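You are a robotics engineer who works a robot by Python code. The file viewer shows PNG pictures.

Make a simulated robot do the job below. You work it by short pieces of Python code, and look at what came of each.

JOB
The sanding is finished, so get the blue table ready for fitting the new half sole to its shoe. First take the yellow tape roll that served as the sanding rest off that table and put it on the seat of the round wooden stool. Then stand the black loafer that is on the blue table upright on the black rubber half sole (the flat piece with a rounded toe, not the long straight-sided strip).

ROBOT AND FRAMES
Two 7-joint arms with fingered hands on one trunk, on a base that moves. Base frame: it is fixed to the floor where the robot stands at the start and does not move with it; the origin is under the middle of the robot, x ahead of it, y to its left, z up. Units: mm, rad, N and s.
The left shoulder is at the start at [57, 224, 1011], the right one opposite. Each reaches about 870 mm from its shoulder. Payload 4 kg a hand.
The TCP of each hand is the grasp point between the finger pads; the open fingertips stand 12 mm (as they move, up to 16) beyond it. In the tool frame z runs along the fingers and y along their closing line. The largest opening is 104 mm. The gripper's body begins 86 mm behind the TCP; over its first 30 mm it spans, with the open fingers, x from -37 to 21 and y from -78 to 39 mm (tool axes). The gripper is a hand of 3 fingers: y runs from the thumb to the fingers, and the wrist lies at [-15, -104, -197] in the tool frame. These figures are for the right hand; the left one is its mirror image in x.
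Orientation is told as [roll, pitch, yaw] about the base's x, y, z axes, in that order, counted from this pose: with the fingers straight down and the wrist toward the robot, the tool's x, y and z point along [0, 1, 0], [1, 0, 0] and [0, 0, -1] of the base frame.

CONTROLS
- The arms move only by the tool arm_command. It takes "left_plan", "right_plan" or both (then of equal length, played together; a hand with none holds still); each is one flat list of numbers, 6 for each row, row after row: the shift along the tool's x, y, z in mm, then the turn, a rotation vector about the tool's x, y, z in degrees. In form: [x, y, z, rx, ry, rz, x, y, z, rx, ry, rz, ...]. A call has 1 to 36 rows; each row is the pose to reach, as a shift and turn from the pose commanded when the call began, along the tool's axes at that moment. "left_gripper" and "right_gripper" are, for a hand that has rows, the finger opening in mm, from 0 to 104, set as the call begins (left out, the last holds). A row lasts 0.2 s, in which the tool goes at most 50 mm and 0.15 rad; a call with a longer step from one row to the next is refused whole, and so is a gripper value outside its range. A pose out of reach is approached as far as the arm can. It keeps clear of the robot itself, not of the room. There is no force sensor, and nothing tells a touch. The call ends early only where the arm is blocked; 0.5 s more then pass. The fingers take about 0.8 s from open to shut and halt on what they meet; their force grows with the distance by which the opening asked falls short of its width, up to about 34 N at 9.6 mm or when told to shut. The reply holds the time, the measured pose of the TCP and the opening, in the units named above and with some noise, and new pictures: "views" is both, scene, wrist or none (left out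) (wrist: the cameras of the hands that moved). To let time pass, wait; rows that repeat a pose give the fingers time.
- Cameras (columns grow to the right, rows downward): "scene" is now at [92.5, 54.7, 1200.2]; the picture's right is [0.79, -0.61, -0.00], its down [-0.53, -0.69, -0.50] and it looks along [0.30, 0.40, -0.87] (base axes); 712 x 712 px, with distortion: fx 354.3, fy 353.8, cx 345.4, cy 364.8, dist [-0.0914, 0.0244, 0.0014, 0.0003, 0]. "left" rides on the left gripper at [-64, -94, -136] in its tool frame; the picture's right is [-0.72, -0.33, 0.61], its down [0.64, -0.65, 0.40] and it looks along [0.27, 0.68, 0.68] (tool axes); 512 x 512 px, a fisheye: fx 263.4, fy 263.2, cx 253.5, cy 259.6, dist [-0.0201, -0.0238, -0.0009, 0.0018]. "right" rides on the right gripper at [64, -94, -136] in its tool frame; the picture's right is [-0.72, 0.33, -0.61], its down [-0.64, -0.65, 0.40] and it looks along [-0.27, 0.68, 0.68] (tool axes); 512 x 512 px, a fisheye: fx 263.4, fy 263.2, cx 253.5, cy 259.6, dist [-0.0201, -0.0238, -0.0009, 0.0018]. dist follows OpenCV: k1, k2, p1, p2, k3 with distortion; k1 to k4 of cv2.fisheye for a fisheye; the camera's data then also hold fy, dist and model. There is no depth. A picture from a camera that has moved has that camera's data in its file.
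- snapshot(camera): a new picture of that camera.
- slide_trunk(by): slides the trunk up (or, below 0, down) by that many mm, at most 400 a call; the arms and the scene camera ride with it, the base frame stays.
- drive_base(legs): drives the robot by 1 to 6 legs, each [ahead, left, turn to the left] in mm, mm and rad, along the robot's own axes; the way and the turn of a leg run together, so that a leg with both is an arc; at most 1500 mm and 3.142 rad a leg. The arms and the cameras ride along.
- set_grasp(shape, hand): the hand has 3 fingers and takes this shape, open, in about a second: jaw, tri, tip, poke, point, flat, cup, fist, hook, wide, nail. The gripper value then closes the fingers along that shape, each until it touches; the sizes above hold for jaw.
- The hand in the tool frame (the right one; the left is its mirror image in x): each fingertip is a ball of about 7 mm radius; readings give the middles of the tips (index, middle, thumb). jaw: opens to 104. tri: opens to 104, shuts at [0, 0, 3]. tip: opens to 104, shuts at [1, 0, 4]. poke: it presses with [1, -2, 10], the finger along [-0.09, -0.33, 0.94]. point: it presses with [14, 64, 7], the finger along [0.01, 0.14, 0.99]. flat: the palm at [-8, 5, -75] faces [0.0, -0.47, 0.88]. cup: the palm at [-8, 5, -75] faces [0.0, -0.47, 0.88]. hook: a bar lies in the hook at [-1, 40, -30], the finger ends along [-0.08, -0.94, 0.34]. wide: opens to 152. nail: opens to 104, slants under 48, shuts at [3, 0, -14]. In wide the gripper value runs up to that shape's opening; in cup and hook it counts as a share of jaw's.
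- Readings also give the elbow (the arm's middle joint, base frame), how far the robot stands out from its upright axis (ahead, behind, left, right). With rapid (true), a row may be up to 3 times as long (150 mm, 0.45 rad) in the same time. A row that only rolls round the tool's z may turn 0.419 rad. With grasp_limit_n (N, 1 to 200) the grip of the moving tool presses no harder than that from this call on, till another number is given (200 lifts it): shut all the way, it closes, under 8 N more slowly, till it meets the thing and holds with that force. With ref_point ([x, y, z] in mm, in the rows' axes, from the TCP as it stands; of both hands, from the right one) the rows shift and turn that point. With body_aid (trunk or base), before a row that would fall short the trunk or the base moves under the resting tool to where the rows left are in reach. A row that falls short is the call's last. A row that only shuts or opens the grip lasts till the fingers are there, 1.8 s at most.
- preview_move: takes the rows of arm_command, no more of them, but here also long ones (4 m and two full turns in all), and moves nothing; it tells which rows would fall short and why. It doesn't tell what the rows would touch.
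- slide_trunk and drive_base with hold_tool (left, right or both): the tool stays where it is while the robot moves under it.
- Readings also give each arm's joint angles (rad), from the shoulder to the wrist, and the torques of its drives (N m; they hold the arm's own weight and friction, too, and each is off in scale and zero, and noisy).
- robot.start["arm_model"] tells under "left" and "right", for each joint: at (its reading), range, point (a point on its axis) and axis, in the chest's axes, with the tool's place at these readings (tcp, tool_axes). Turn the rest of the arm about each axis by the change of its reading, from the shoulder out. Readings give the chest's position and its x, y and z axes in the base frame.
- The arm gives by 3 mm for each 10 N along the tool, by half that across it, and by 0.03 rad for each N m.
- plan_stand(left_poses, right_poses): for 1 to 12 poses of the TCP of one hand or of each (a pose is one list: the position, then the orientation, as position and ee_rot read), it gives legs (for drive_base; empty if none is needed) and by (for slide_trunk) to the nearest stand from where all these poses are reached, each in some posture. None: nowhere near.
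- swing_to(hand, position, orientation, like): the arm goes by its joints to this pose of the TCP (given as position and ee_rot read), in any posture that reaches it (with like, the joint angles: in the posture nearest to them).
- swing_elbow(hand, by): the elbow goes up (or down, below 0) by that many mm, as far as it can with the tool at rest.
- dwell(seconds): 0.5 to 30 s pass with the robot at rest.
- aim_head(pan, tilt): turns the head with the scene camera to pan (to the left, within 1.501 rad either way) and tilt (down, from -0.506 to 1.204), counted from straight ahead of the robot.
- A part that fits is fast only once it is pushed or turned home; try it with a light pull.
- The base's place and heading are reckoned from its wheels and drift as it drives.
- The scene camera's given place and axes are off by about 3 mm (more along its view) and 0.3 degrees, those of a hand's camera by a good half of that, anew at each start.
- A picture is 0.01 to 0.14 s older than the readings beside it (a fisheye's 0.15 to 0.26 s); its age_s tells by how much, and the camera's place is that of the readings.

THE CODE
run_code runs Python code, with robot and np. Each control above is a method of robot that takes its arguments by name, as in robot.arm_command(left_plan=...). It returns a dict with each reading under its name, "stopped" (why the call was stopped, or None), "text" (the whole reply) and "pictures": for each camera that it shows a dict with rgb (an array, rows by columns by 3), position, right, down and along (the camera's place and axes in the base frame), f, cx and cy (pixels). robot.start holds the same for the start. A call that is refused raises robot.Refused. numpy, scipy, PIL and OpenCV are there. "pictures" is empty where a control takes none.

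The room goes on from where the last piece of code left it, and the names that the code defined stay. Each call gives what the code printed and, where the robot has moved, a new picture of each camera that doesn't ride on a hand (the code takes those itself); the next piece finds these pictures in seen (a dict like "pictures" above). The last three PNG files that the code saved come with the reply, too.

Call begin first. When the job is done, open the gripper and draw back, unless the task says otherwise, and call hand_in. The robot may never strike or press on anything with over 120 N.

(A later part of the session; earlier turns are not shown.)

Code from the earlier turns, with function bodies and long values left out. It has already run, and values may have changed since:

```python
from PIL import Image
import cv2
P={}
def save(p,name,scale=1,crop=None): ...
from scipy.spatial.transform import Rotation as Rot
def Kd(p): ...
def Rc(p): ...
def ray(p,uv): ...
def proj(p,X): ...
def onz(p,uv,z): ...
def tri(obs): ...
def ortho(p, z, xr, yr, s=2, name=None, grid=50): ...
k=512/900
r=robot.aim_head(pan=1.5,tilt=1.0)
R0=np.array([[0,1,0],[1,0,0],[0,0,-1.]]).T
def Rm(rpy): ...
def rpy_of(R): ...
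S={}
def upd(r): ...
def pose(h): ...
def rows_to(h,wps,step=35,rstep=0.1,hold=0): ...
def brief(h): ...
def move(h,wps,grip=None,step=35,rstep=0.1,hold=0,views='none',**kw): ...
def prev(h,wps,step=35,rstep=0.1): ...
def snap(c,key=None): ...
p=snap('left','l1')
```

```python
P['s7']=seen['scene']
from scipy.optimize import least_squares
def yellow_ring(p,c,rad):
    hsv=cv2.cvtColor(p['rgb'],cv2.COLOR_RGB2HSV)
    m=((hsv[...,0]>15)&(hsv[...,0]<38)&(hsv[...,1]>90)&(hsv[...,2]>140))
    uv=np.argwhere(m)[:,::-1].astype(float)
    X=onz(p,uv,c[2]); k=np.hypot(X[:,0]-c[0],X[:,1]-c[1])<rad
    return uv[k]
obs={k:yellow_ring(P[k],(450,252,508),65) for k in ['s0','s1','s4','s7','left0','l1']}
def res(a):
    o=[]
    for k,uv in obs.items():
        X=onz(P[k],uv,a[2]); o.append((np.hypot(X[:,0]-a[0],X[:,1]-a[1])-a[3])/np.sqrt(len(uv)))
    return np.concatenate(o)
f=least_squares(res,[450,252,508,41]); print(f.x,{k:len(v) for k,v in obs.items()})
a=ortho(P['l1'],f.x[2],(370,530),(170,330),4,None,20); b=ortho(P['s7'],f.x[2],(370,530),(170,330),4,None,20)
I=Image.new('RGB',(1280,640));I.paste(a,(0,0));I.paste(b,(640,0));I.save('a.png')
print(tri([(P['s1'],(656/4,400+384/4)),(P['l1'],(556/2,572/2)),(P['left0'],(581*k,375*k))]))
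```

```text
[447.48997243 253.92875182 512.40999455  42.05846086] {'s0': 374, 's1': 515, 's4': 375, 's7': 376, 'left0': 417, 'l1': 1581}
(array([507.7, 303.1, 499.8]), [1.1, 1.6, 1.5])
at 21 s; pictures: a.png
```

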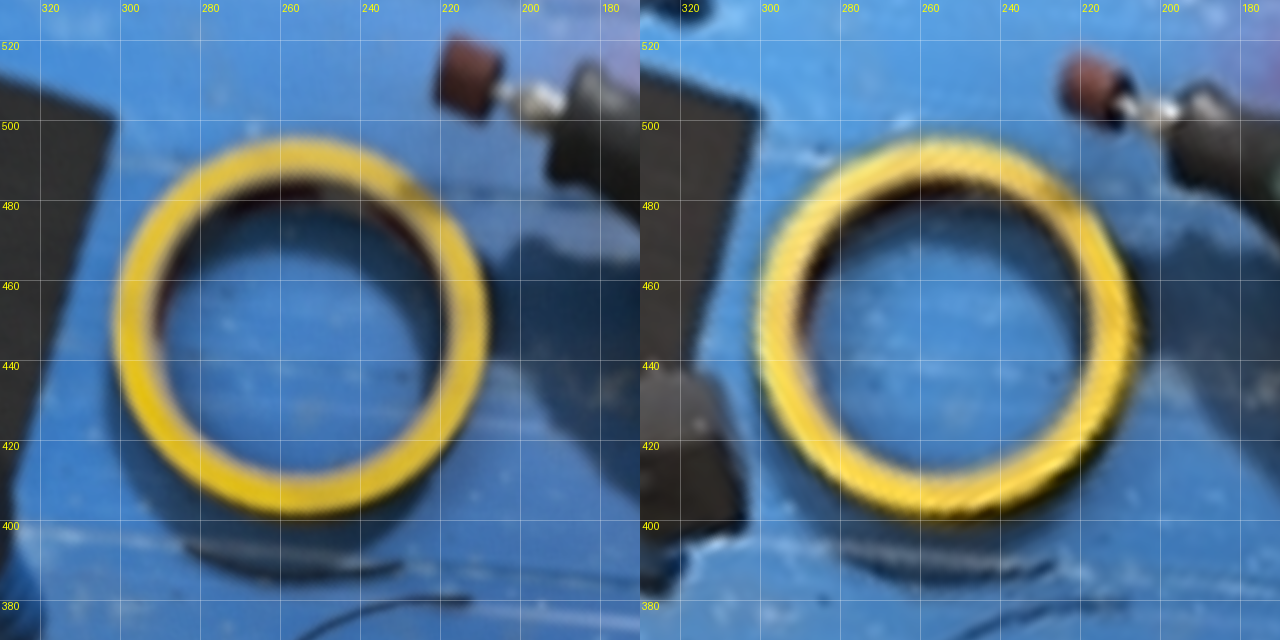

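```python
def patch(p,z,xr,yr,s=1):
    g=np.array(ortho(p,z,xr,yr,s,None,0).convert('RGB'))[...,0].astype(np.float32)
    g=cv2.GaussianBlur(g,(0,0),1.5)-cv2.GaussianBlur(g,(0,0),8); return (g-g.mean())/g.std()
for a,b in [('l1','s1'),('l1','s4'),('l1','left0'),('l1','right0'),('left0','right0'),('s1','right0')]:
    zs=np.arange(485,512,0.5); sc=[(patch(P[a],z,(540,610),(215,310))*patch(P[b],z,(540,610),(215,310))).mean() for z in zs]
    print(a,b,zs[np.argmax(sc)],round(max(sc),2))
move('left',[((490.5,253,560),(0,0,0))],grip=36,hold=3)
print(S['left_fingertips'])
p=snap('left','l2'); save(p,'a.png',2)
```

```text
l1 s1 501.0 0.89
l1 s4 502.0 0.92
l1 left0 505.5 0.88
l1 right0 505.5 0.51
left0 right0 504.0 0.5
s1 right0 509.0 0.68
left pos [492.0, 251.4, 558.0] rot [0.003, -0.004, 0.0] gap 35.0 elbow [111.4, 433.1, 764.6] q [0.049, 0.756, -0.459, 1.972, 0.281, -1.094, 0.707] chest [3.3, 0.4, 1006.0] stopped None
[[-5.9, 24.1, 4.3], [11.2, 24.4, 3.7], [0.2, -24.6, 4.0]]
at 23 s; pictures: scene, a.png
```

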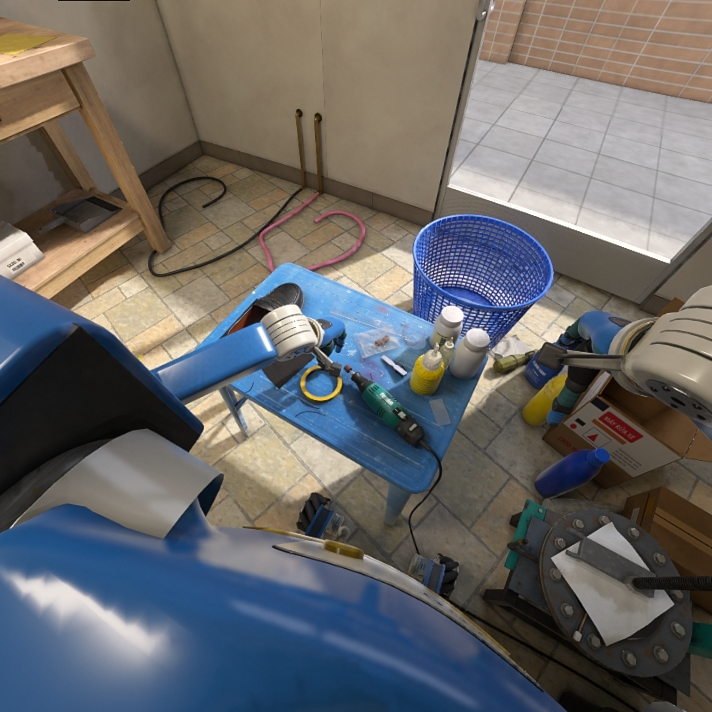

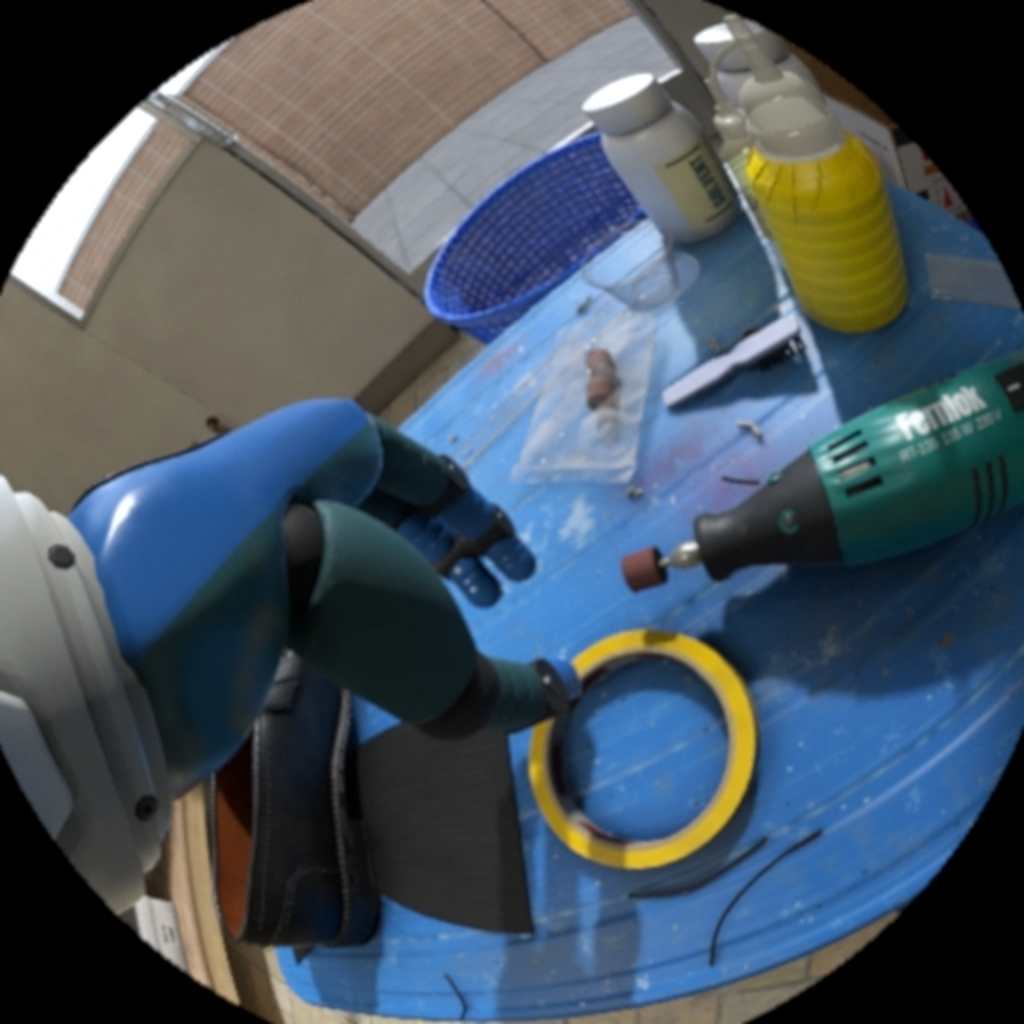

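```python
print(tri([(P['l1'],(793/2,635/2)),(P['l2'],(820/2,832/2))]),tri([(P['l1'],(732/2,752/2)),(P['l2'],(714/2,964/2))]))
print(tri([(P['s1'],(560/4,400+615/4)),(P['l2'],(533/2,934/2)),(P['left0'],(620*k,474*k))]))
obs={k_:yellow_ring(P[k_],(450,252,508),65) for k_ in ['left0','l1','l2']}
f=least_squares(res,[450,252,508,41]); print(f.x)
for a,b in [('l2','s1'),('l2','l1'),('l2','left0')]:
    zs=np.arange(485,512,0.5); sc=[(patch(P[a],z,(340,395),(200,280))*patch(P[b],z,(340,395),(200,280))).mean() for z in zs]
    print(a,b,zs[np.argmax(sc)],round(max(sc),2))
# check fingertip projection
pp,RR=pose('left'); T=pp+np.array(S['left_fingertips'])@RR.T
print(T, proj(P['l2'],T)*2)
ortho(P['l2'],513,(370,530),(170,330),4,'a.png',20)
```

```text
(array([383. , 211.6, 500. ]), [1.3, 1.3]) (array([353. , 267.6, 499.6]), [1.3, 1.3])
(array([395.3, 334.8, 500.2]), [0.5, 0.3, 0.2])
[448.23832508 253.76348592 511.49573721  42.43307527]
l2 s1 499.5 0.54
l2 l1 499.0 0.77
l2 left0 500.0 0.56
[[516.11707788 245.51292653 553.77875366]
 [516.41447029 262.61104958 554.43124567]
 [467.41619429 251.61199908 553.90225026]] [[516.54251899 570.17900075]
 [482.20153617 596.74005429]
 [553.63065678 690.63345898]]
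at 23 s; pictures: a.png
```

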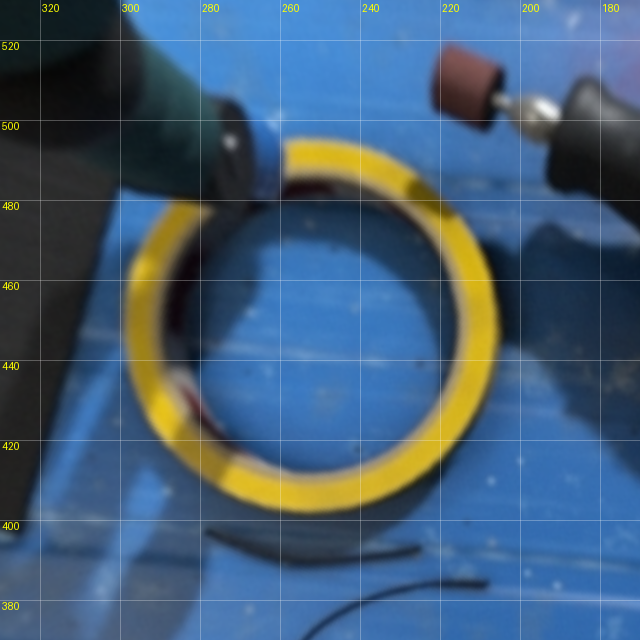

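```python
move('left',[((490,252,525),(0,0,0))],step=15,hold=1)
move('left',[((490,252,512),(0,0,0))],step=5,hold=2)
print(S['left_fingertips'],S['left_joint torques'])
p=snap('left','l3'); save(p,'a.png',3,(160,200,460,500))
```

```text
left pos [489.5, 253.5, 525.8] rot [0.003, -0.001, 0.0] gap 35.6 elbow [107.3, 428.3, 758.6] q [0.03, 0.726, -0.482, 1.892, 0.246, -1.014, 0.7] chest [3.3, 0.4, 1006.0] stopped None
left pos [489.4, 252.6, 512.3] rot [0.003, -0.001, 0.0] gap 35.6 elbow [106.6, 422.0, 754.4] q [0.028, 0.707, -0.494, 1.854, 0.223, -0.983, 0.698] chest [3.3, 0.4, 1006.0] stopped None
[[-6.2, 24.3, 4.9], [11.2, 24.4, 3.7], [0.1, -26.2, 3.1]] [8.09, 7.76, 4.99, 7.69, -0.29, 0.49, 0.1]
at 26 s; pictures: scene, a.png
```

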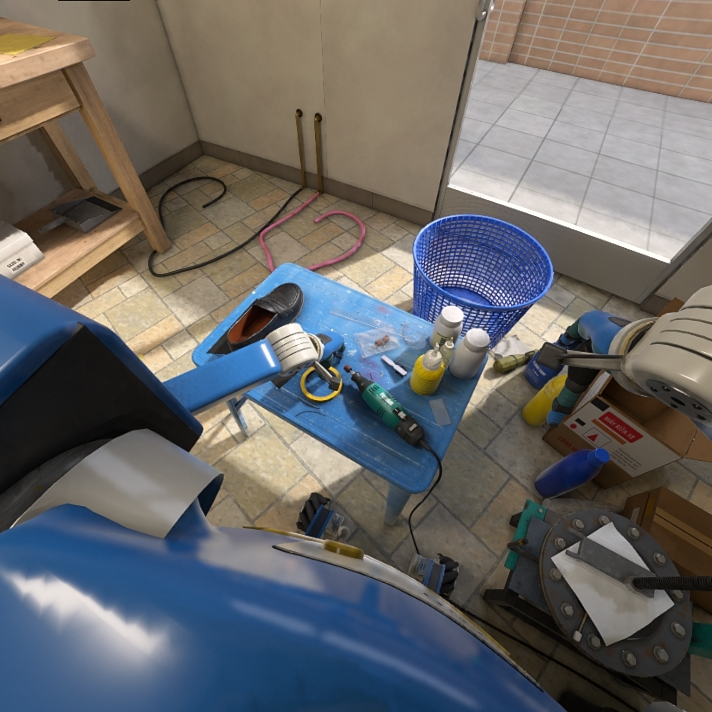

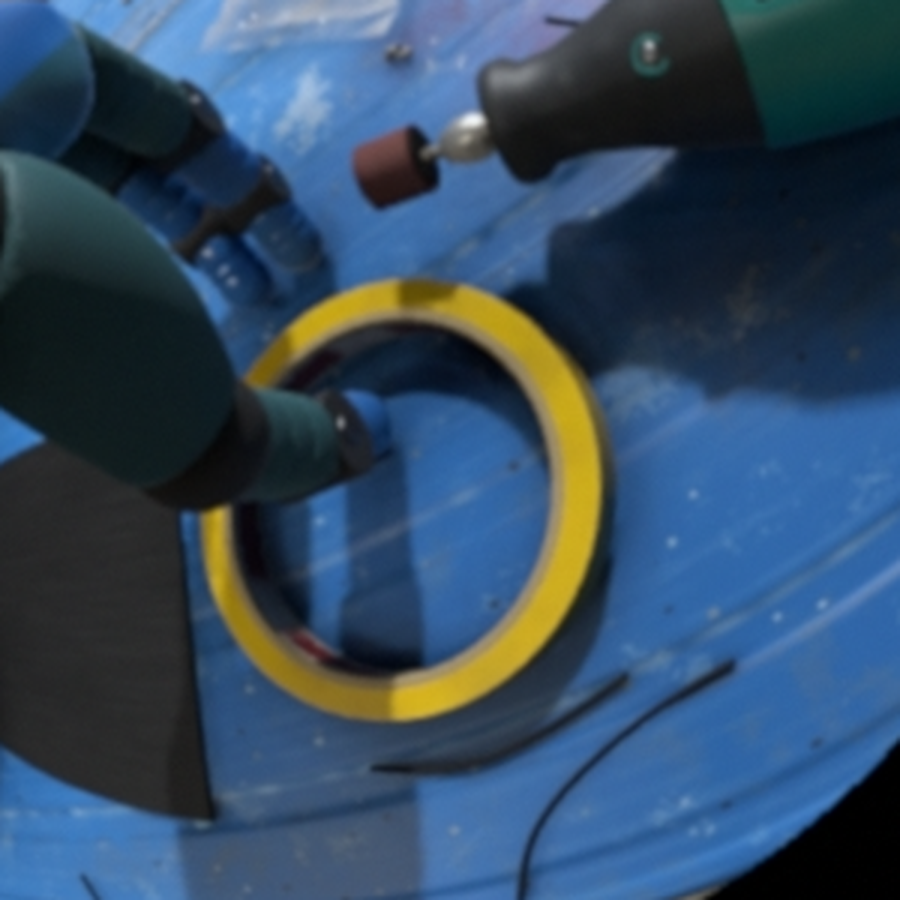

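```python
r=upd(robot.arm_command(left_plan=[0,0,0,0,0,0]*2,left_gripper=0,grasp_limit_n=15)); brief('left'); print(S['left_fingertips'])
upd(robot.dwell(seconds=0.6)); brief('left'); print(S['left_fingertips'])
p=snap('left','l4'); save(p,'a.png',3,(160,200,460,500))
pp,RR=pose('left'); zgrasp=pp[2]
move('left',[(pp+[0,0,40],None)],step=8,hold=2); print(S['left_fingertips'])
p=snap('left','l5'); save(p,'b.png',3,(160,200,460,500))
```

```text
left pos [489.5, 252.7, 512.5] rot [0.005, -0.001, 0.0] gap 2.0 elbow [106.6, 422.0, 754.4] q [0.03, 0.707, -0.494, 1.855, 0.223, -0.983, 0.698] chest [3.3, 0.3, 1006.0] stopped None
[[-5.6, 7.8, 3.2], [10.2, 6.1, 4.2], [0.3, -11.3, 2.4]]
left pos [489.5, 252.6, 512.4] rot [0.003, -0.001, 0.0] gap 2.9 elbow [106.6, 422.0, 754.4] q [0.03, 0.707, -0.494, 1.855, 0.223, -0.983, 0.698] chest [3.3, 0.4, 1006.0] stopped None
[[-5.6, 7.8, 3.2], [12.1, 6.4, 4.6], [0.4, -9.9, 3.3]]
left pos [489.1, 252.4, 552.9] rot [0.0, 0.01, -0.001] gap 1.6 elbow [113.5, 436.7, 768.9] q [0.049, 0.761, -0.466, 1.96, 0.293, -1.084, 0.709] chest [3.4, 0.5, 1005.9] stopped None
[[-5.9, 6.9, 4.6], [10.2, 6.2, 4.1], [0.1, -10.3, 3.4]]
at 30 s; pictures: scene, a.png, b.png
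```

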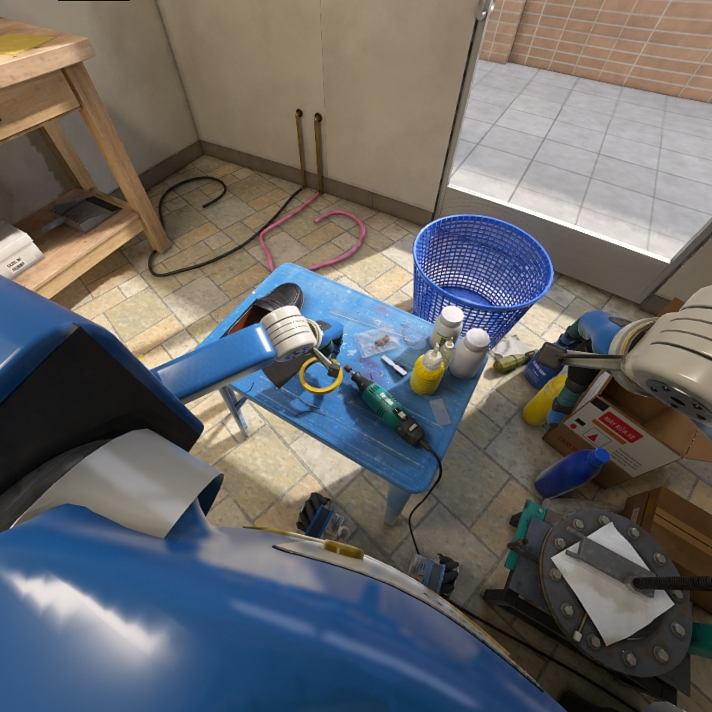

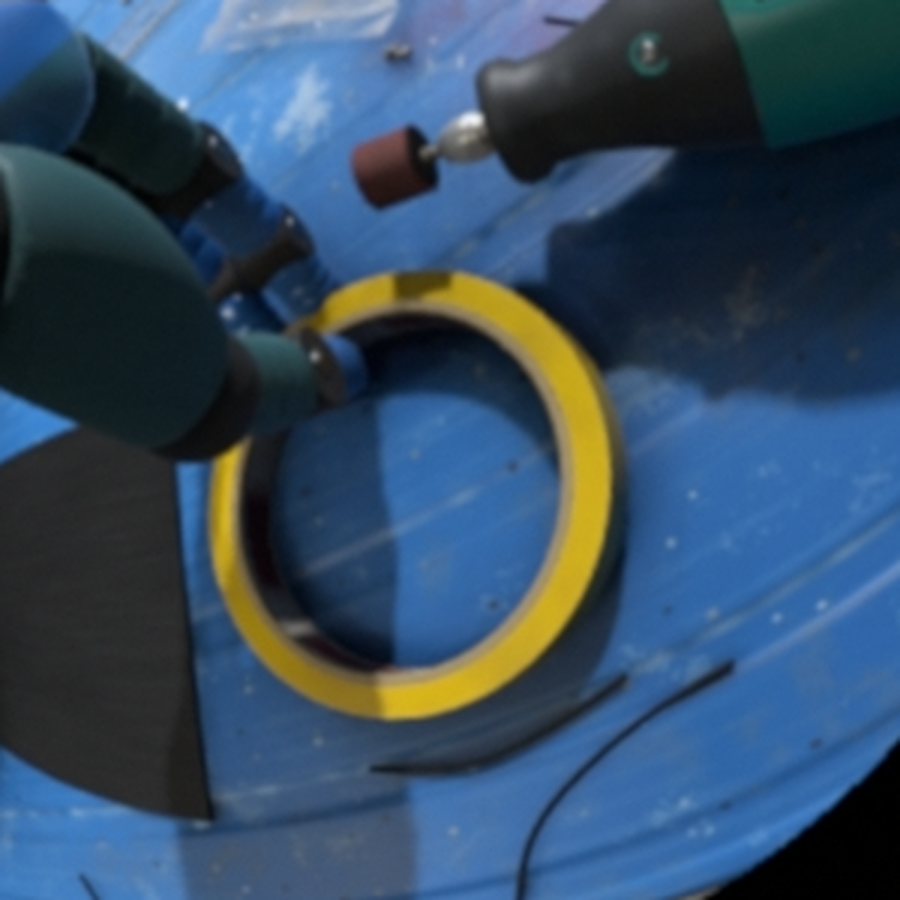

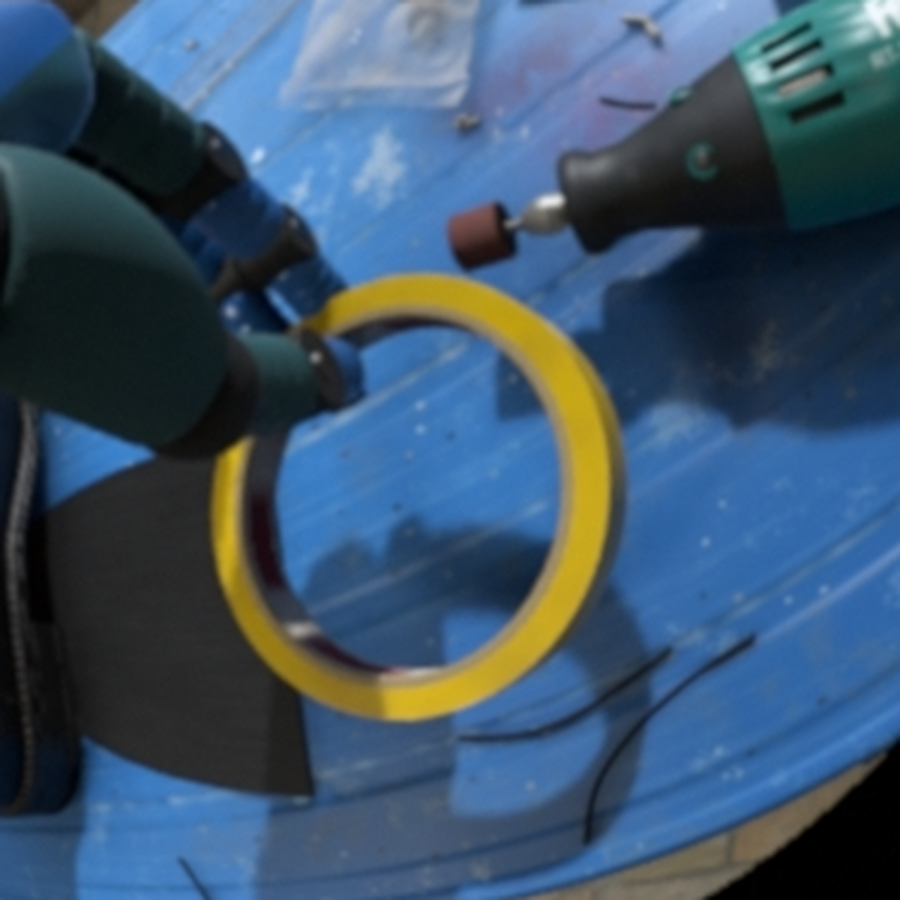

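```python
move('left',[((470,260,640),(0,0,0)),((400,280,760),None)],step=25,hold=2); print(S['left_fingertips'])
p=snap('left','l6'); save(p,'a.png',2)
def ring_pts(p,c,R):
    hsv=cv2.cvtColor(p['rgb'],cv2.COLOR_RGB2HSV)
    m=((hsv[...,0]>18)&(hsv[...,0]<32)&(hsv[...,1]>150)&(hsv[...,2]>130))
    uv=np.argwhere(m)[:,::-1].astype(float)
    X=onz(p,uv,c[2]); k_=np.hypot(X[:,0]-c[0],X[:,1]-c[1])<R
    return uv[k_]
def fit_ring(p,c0,rad=42.7):
    uv=ring_pts(p,c0,62); v=ray(p,uv)
    def rs(a):
        n=np.array([a[3],a[4],1.]);n/=np.linalg.norm(n)
        t=((a[:3]-p['position'])@n)/(v@n); X=p['position']+v*t[:,None]
        d=np.linalg.norm(X-a[:3],axis=1)-rad
        return d
    f=least_squares(rs,np.r_[c0,0,0],loss='soft_l1',f_scale=4); return f.x,np.std(f.fun),len(uv)
for k_,c in [('l2',(448,253,512)),('l3',(448,253,512)),('l4',(448,253,514)),('l5',(448,253,554))]:
    print(k_,fit_ring(P[k_],np.array(c,float)))
pp,RR=pose('left'); print(pp,fit_ring(P['l6'],pp+[-42,0,1]))
```

```text
left pos [411.6, 278.8, 740.4] rot [-0.003, -0.004, 0.003] gap 1.2 elbow [75.6, 480.9, 810.3] q [-0.089, 0.908, -0.002, 2.513, 0.637, -1.532, 0.674] chest [2.4, 1.0, 1006.6] stopped None
[[-5.9, 6.9, 4.6], [11.3, 5.9, 3.5], [0.1, -10.3, 3.4]]
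l2 (array([4.48328220e+02, 2.52049149e+02, 5.13665942e+02, 9.93437013e-03,
       6.83453455e-04]), np.float64(1.8010360960673217), 2235)
l3 (array([4.47975330e+02, 2.54059763e+02, 5.14458410e+02, 3.09200165e-03,
       3.44390975e-03]), np.float64(1.8194421408740329), 3207)
l4 (array([4.47729005e+02, 2.51224686e+02, 5.15949558e+02, 2.19144639e-02,
       2.14297474e-02]), np.float64(1.8385950912408606), 3333)
l5 (array([4.46310036e+02, 2.50978304e+02, 5.53356120e+02, 9.39631359e-03,
       3.16170014e-02]), np.float64(1.8592831099862583), 3422)
[411.6 278.8 740.4] (array([ 3.68539439e+02,  2.76663881e+02,  7.40645099e+02, -6.46512943e-03,
        3.81025484e-02]), np.float64(1.8418186046507556), 3355)
at 32 s; pictures: scene, a.png
```

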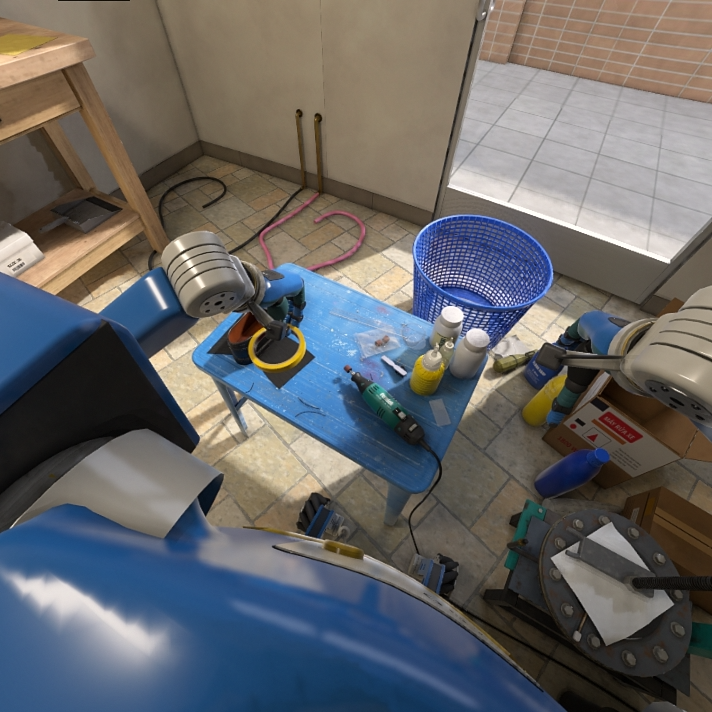

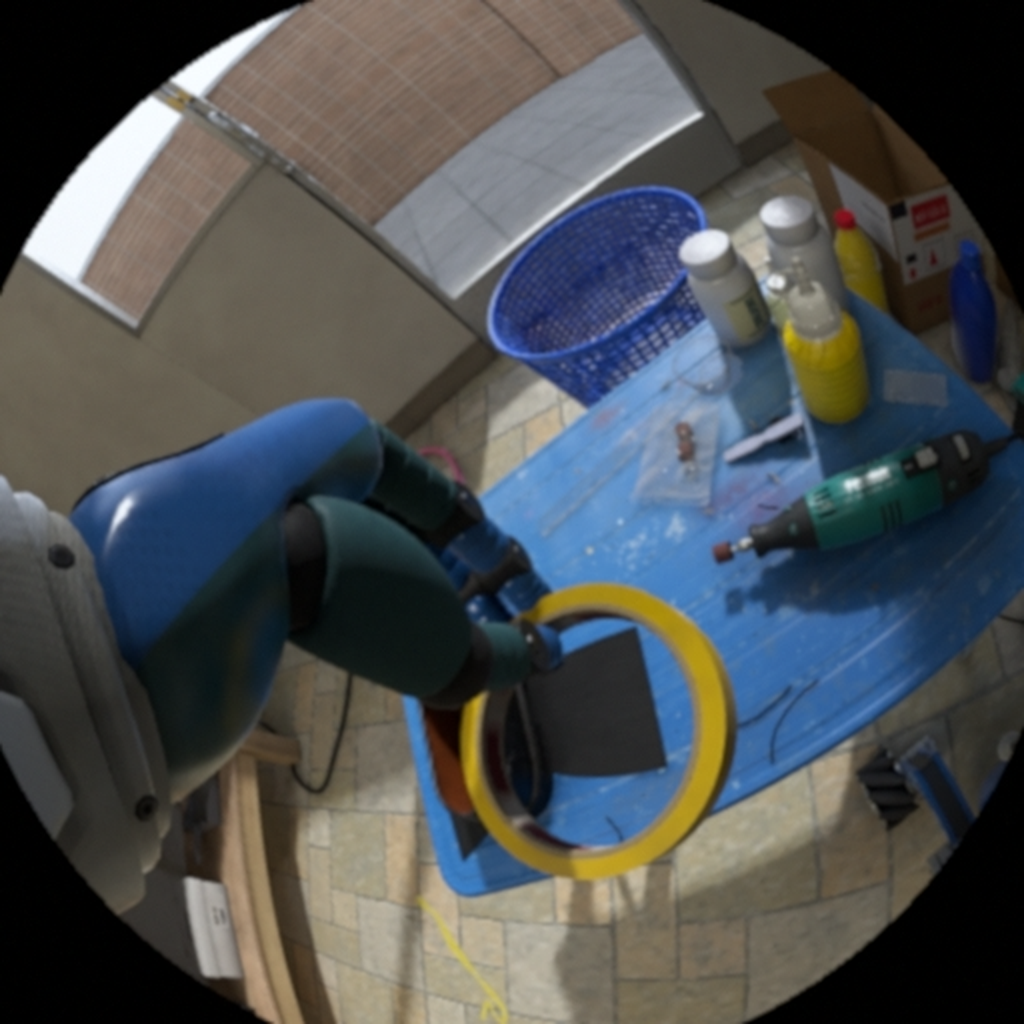

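```python
print('screw',tri([(P['s1'],(628,399)),(P['s4'],(700,652))]))
wp=[((400,-350,850),(0,0,-0.6)),((200,-580,850),(0,0,-1.4)),((-80,-600,850),(0,0,-2.3))]
prev('right',wp,step=45,rstep=0.14)
print(len(rows_to('right',wp,45,0.14))/6)
```

```text
screw (array([  61.6,  144.6, 1348.4]), [4.4, 4.4])
right hand would fall short: row 1, 2, 3, 4, 5, 6, 7, 8, 9, 10, 11, 12, 13, 14, 15, 16, 17, 18, 19, 20 (row 1: joint 4, 6 at its end (1 is at the shoulder); short by 38.0 mm and 0.087 rad; another posture of the arm reaches the last pose; with body_aid the robot looks for a place from which the rows are in reach)
right fingertips at the last pose, as now bent (base frame): [[-117.0, -647.0, 848.0], [-131.0, -636.0, 847.0], [-44.0, -556.0, 849.0]]
20.0
at 32 s; pictures: scene
```

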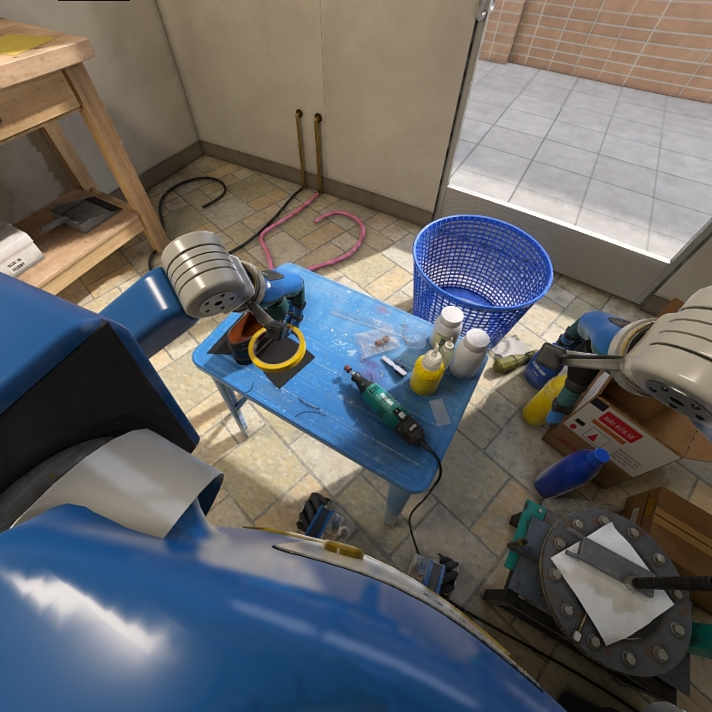

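```python
p=snap('right','r1'); save(p,'a.png',2)
r=upd(robot.aim_head(pan=-0.7,tilt=0.9)); P['s8']=r['pictures']['scene']
for wp in ([((520,-200,830),(0,0,0)),((480,-480,830),(0,0,-0.6)),((250,-700,830),(0,0,-1.4)),((-50,-750,830),(0,0,-2.2))],):
    prev('right',wp,step=45,rstep=0.14)
    print(len(rows_to('right',wp,45,0.14))/6)
```

```text
every row is in reach
right fingertips at the last pose, as now bent (base frame): [[-82.0, -800.0, 828.0], [-97.0, -791.0, 827.0], [-18.0, -702.0, 829.0]]
25.0
at 34 s; pictures: scene, a.png
```

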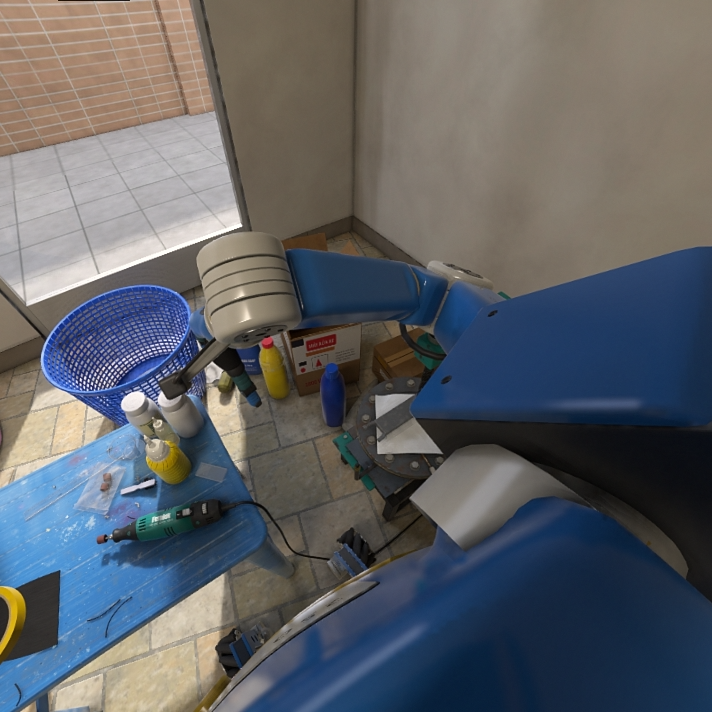

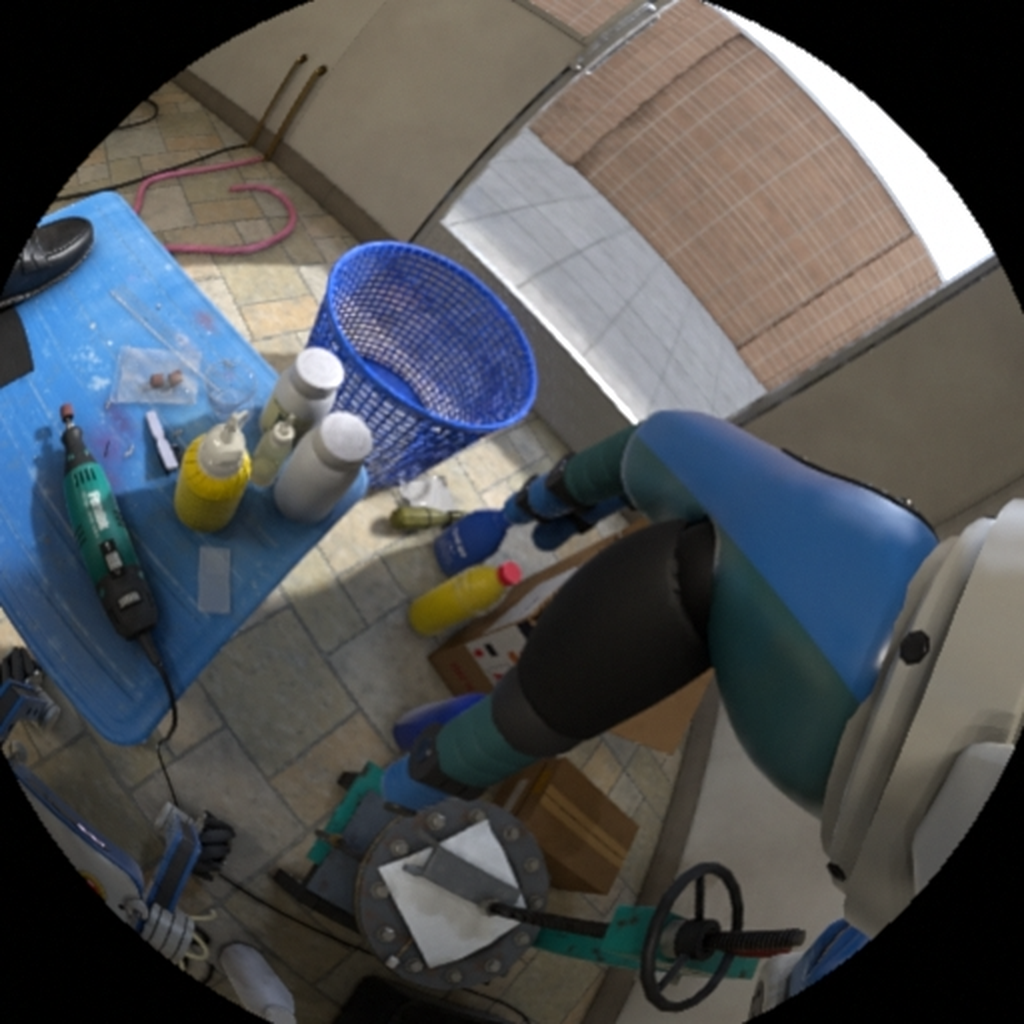

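```python
print('screw top',tri([(P['s1'],(629,397)),(P['r1'],(400,468))]))
print('wheel',tri([(P['s1'],(600,428)),(P['r1'],(348,470))]))
print('red',tri([(P['s1'],(658,409)),(P['r1'],(392,477))]))
print(onz(P['r1'],[(115,475),(140,505),(185,490),(170,510),(110,438)],0))
ortho(P['r1'],0,(-300,700),(-1000,300),0.8,'a.png',100)
```

```text
screw top (array([ 369. , -524.6,  797.6]), [2.8, 2.8])
wheel (array([ 372.5, -536.2,  688.2]), [10.9, 10.9])
red (array([ 355.5, -602.4,  758.2]), [5.1, 5.1])
[[ 6.02811156e+01 -3.33864036e+02 -1.13686838e-13]
 [-3.42701335e+01 -4.69088433e+02  0.00000000e+00]
 [ 1.20788230e+02 -6.09192040e+02  0.00000000e+00]
 [-7.44965086e+00 -5.89950549e+02  0.00000000e+00]
 [ 1.99898220e+02 -2.58593773e+02  0.00000000e+00]]
at 34 s; pictures: a.png
```

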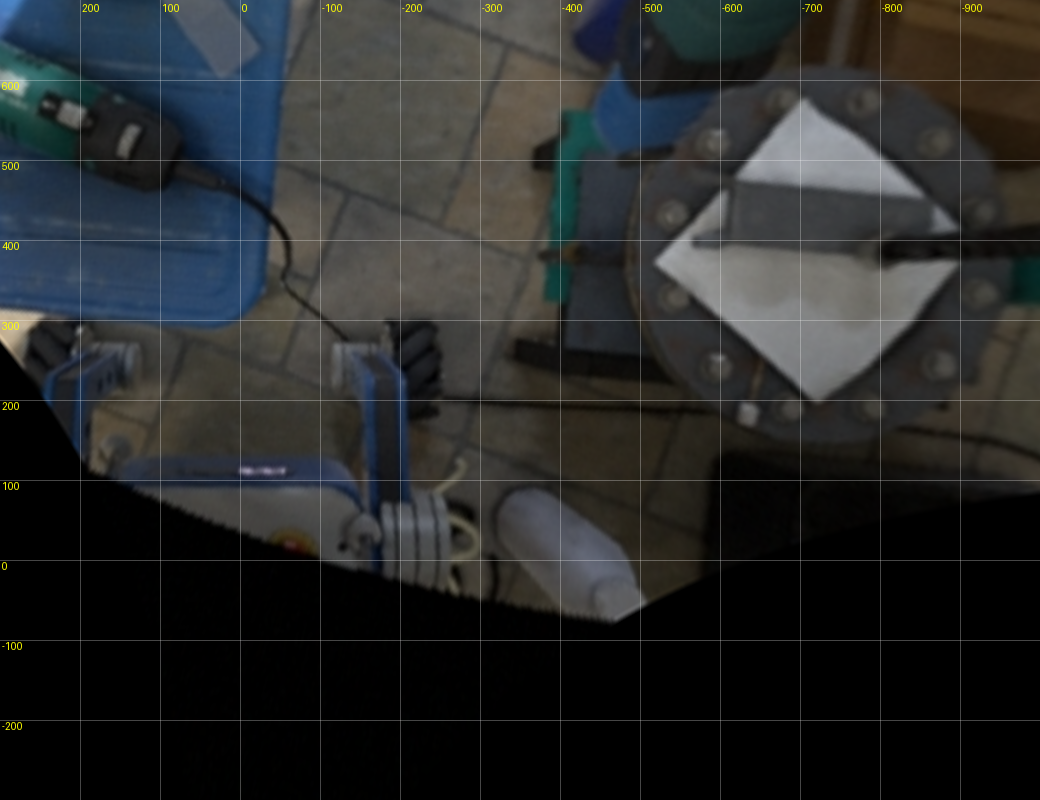

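```python
r=upd(robot.slide_trunk(by=250)); brief('right'); brief('left')
wp=[((520,-200,1080),(0,0,0)),((480,-480,1080),(0,0,-0.6)),((250,-700,1080),(0,0,-1.4))]
prev('right',wp,step=45,rstep=0.14)
move('right',wp,step=45,rstep=0.14,hold=2)
p=snap('right','r2'); save(p,'a.png',2)
wp=[((-50,-750,1080),(0,0,-2.2)),((-250,-620,1080),(0,0,-2.9))]
prev('right',wp,step=45,rstep=0.14)
```

```text
right pos [428.6, -115.3, 1079.1] rot [0.0, 0.003, 0.001] gap 103.7 elbow [306.1, -409.6, 1120.1] q [0.771, 0.794, -0.604, 2.512, 0.731, -2.007, 1.265] chest [1.7, 0.8, 1256.1] stopped None
left pos [410.8, 278.8, 988.0] rot [-0.003, -0.004, 0.003] gap 1.6 elbow [75.1, 475.8, 1058.5] q [-0.089, 0.906, 0.002, 2.512, 0.639, -1.534, 0.67] chest [1.7, 0.8, 1256.1] stopped None
every row is in reach
right fingertips at the last pose, as now bent (base frame): [[263.0, -756.0, 1079.0], [247.0, -760.0, 1078.0], [238.0, -641.0, 1079.0]]
right pos [248.3, -699.4, 1079.0] rot [0.0, -0.001, -1.399] gap 103.7 elbow [-75.4, -506.0, 1170.6] q [-0.737, 1.075, 1.012, 1.957, 0.785, -1.635, 1.051] chest [0.1, -1.4, 1253.0] stopped None
every row is in reach
right fingertips at the last pose, as now bent (base frame): [[-305.0, -638.0, 1079.0], [-310.0, -622.0, 1077.0], [-193.0, -605.0, 1080.0]]
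at 42 s; pictures: scene, a.png
```

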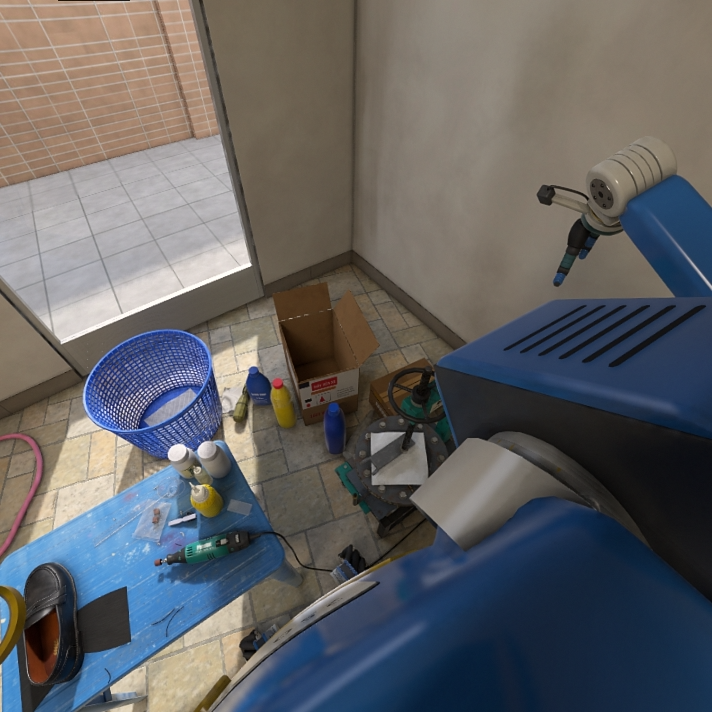

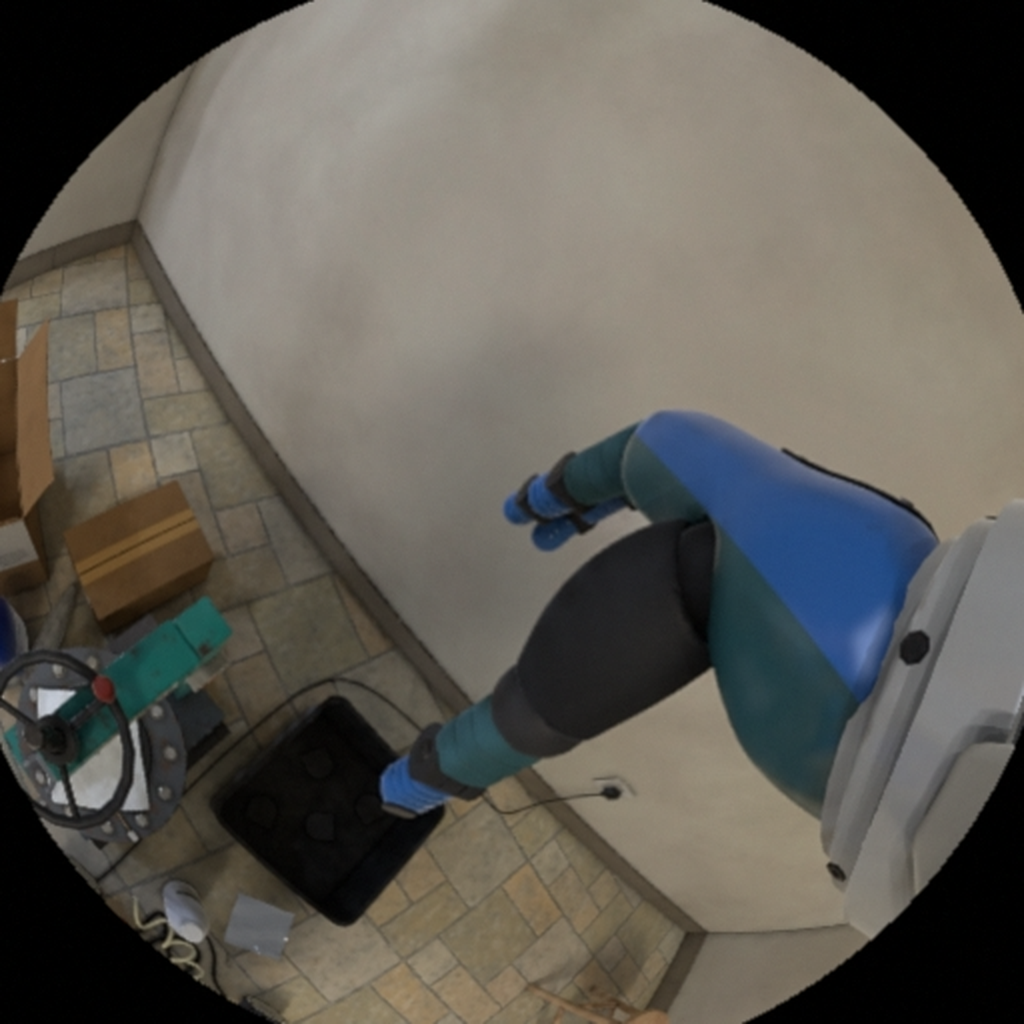

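```python
move('right',[((-50,-750,1080),(0,0,-2.2))],step=45,rstep=0.14,hold=2)
p=snap('right','r3'); save(p,'a.png',2)
move('right',[((-250,-620,1080),(0,0,-2.9))],step=45,rstep=0.14,hold=2)
p=snap('right','r4'); save(p,'b.png',2)
ortho(P['r4'],0,(-1500,500),(-1300,900),0.45,'c.png',200)
```

```text
right pos [-49.7, -748.6, 1079.5] rot [0.0, 0.002, -2.199] gap 103.7 elbow [-182.9, -416.2, 1160.9] q [-0.998, 0.71, 1.375, 1.838, 0.635, -1.782, 1.169] chest [0.7, -1.0, 1256.0] stopped None
right pos [-248.8, -620.4, 1082.2] rot [0.001, -0.003, -2.905] gap 103.7 elbow [-240.8, -297.9, 1148.9] q [-1.136, 0.332, 1.569, 1.939, 0.562, -2.014, 1.414] chest [0.2, -0.7, 1255.7] stopped None
at 47 s; pictures: scene, a.png, b.png, c.png
```

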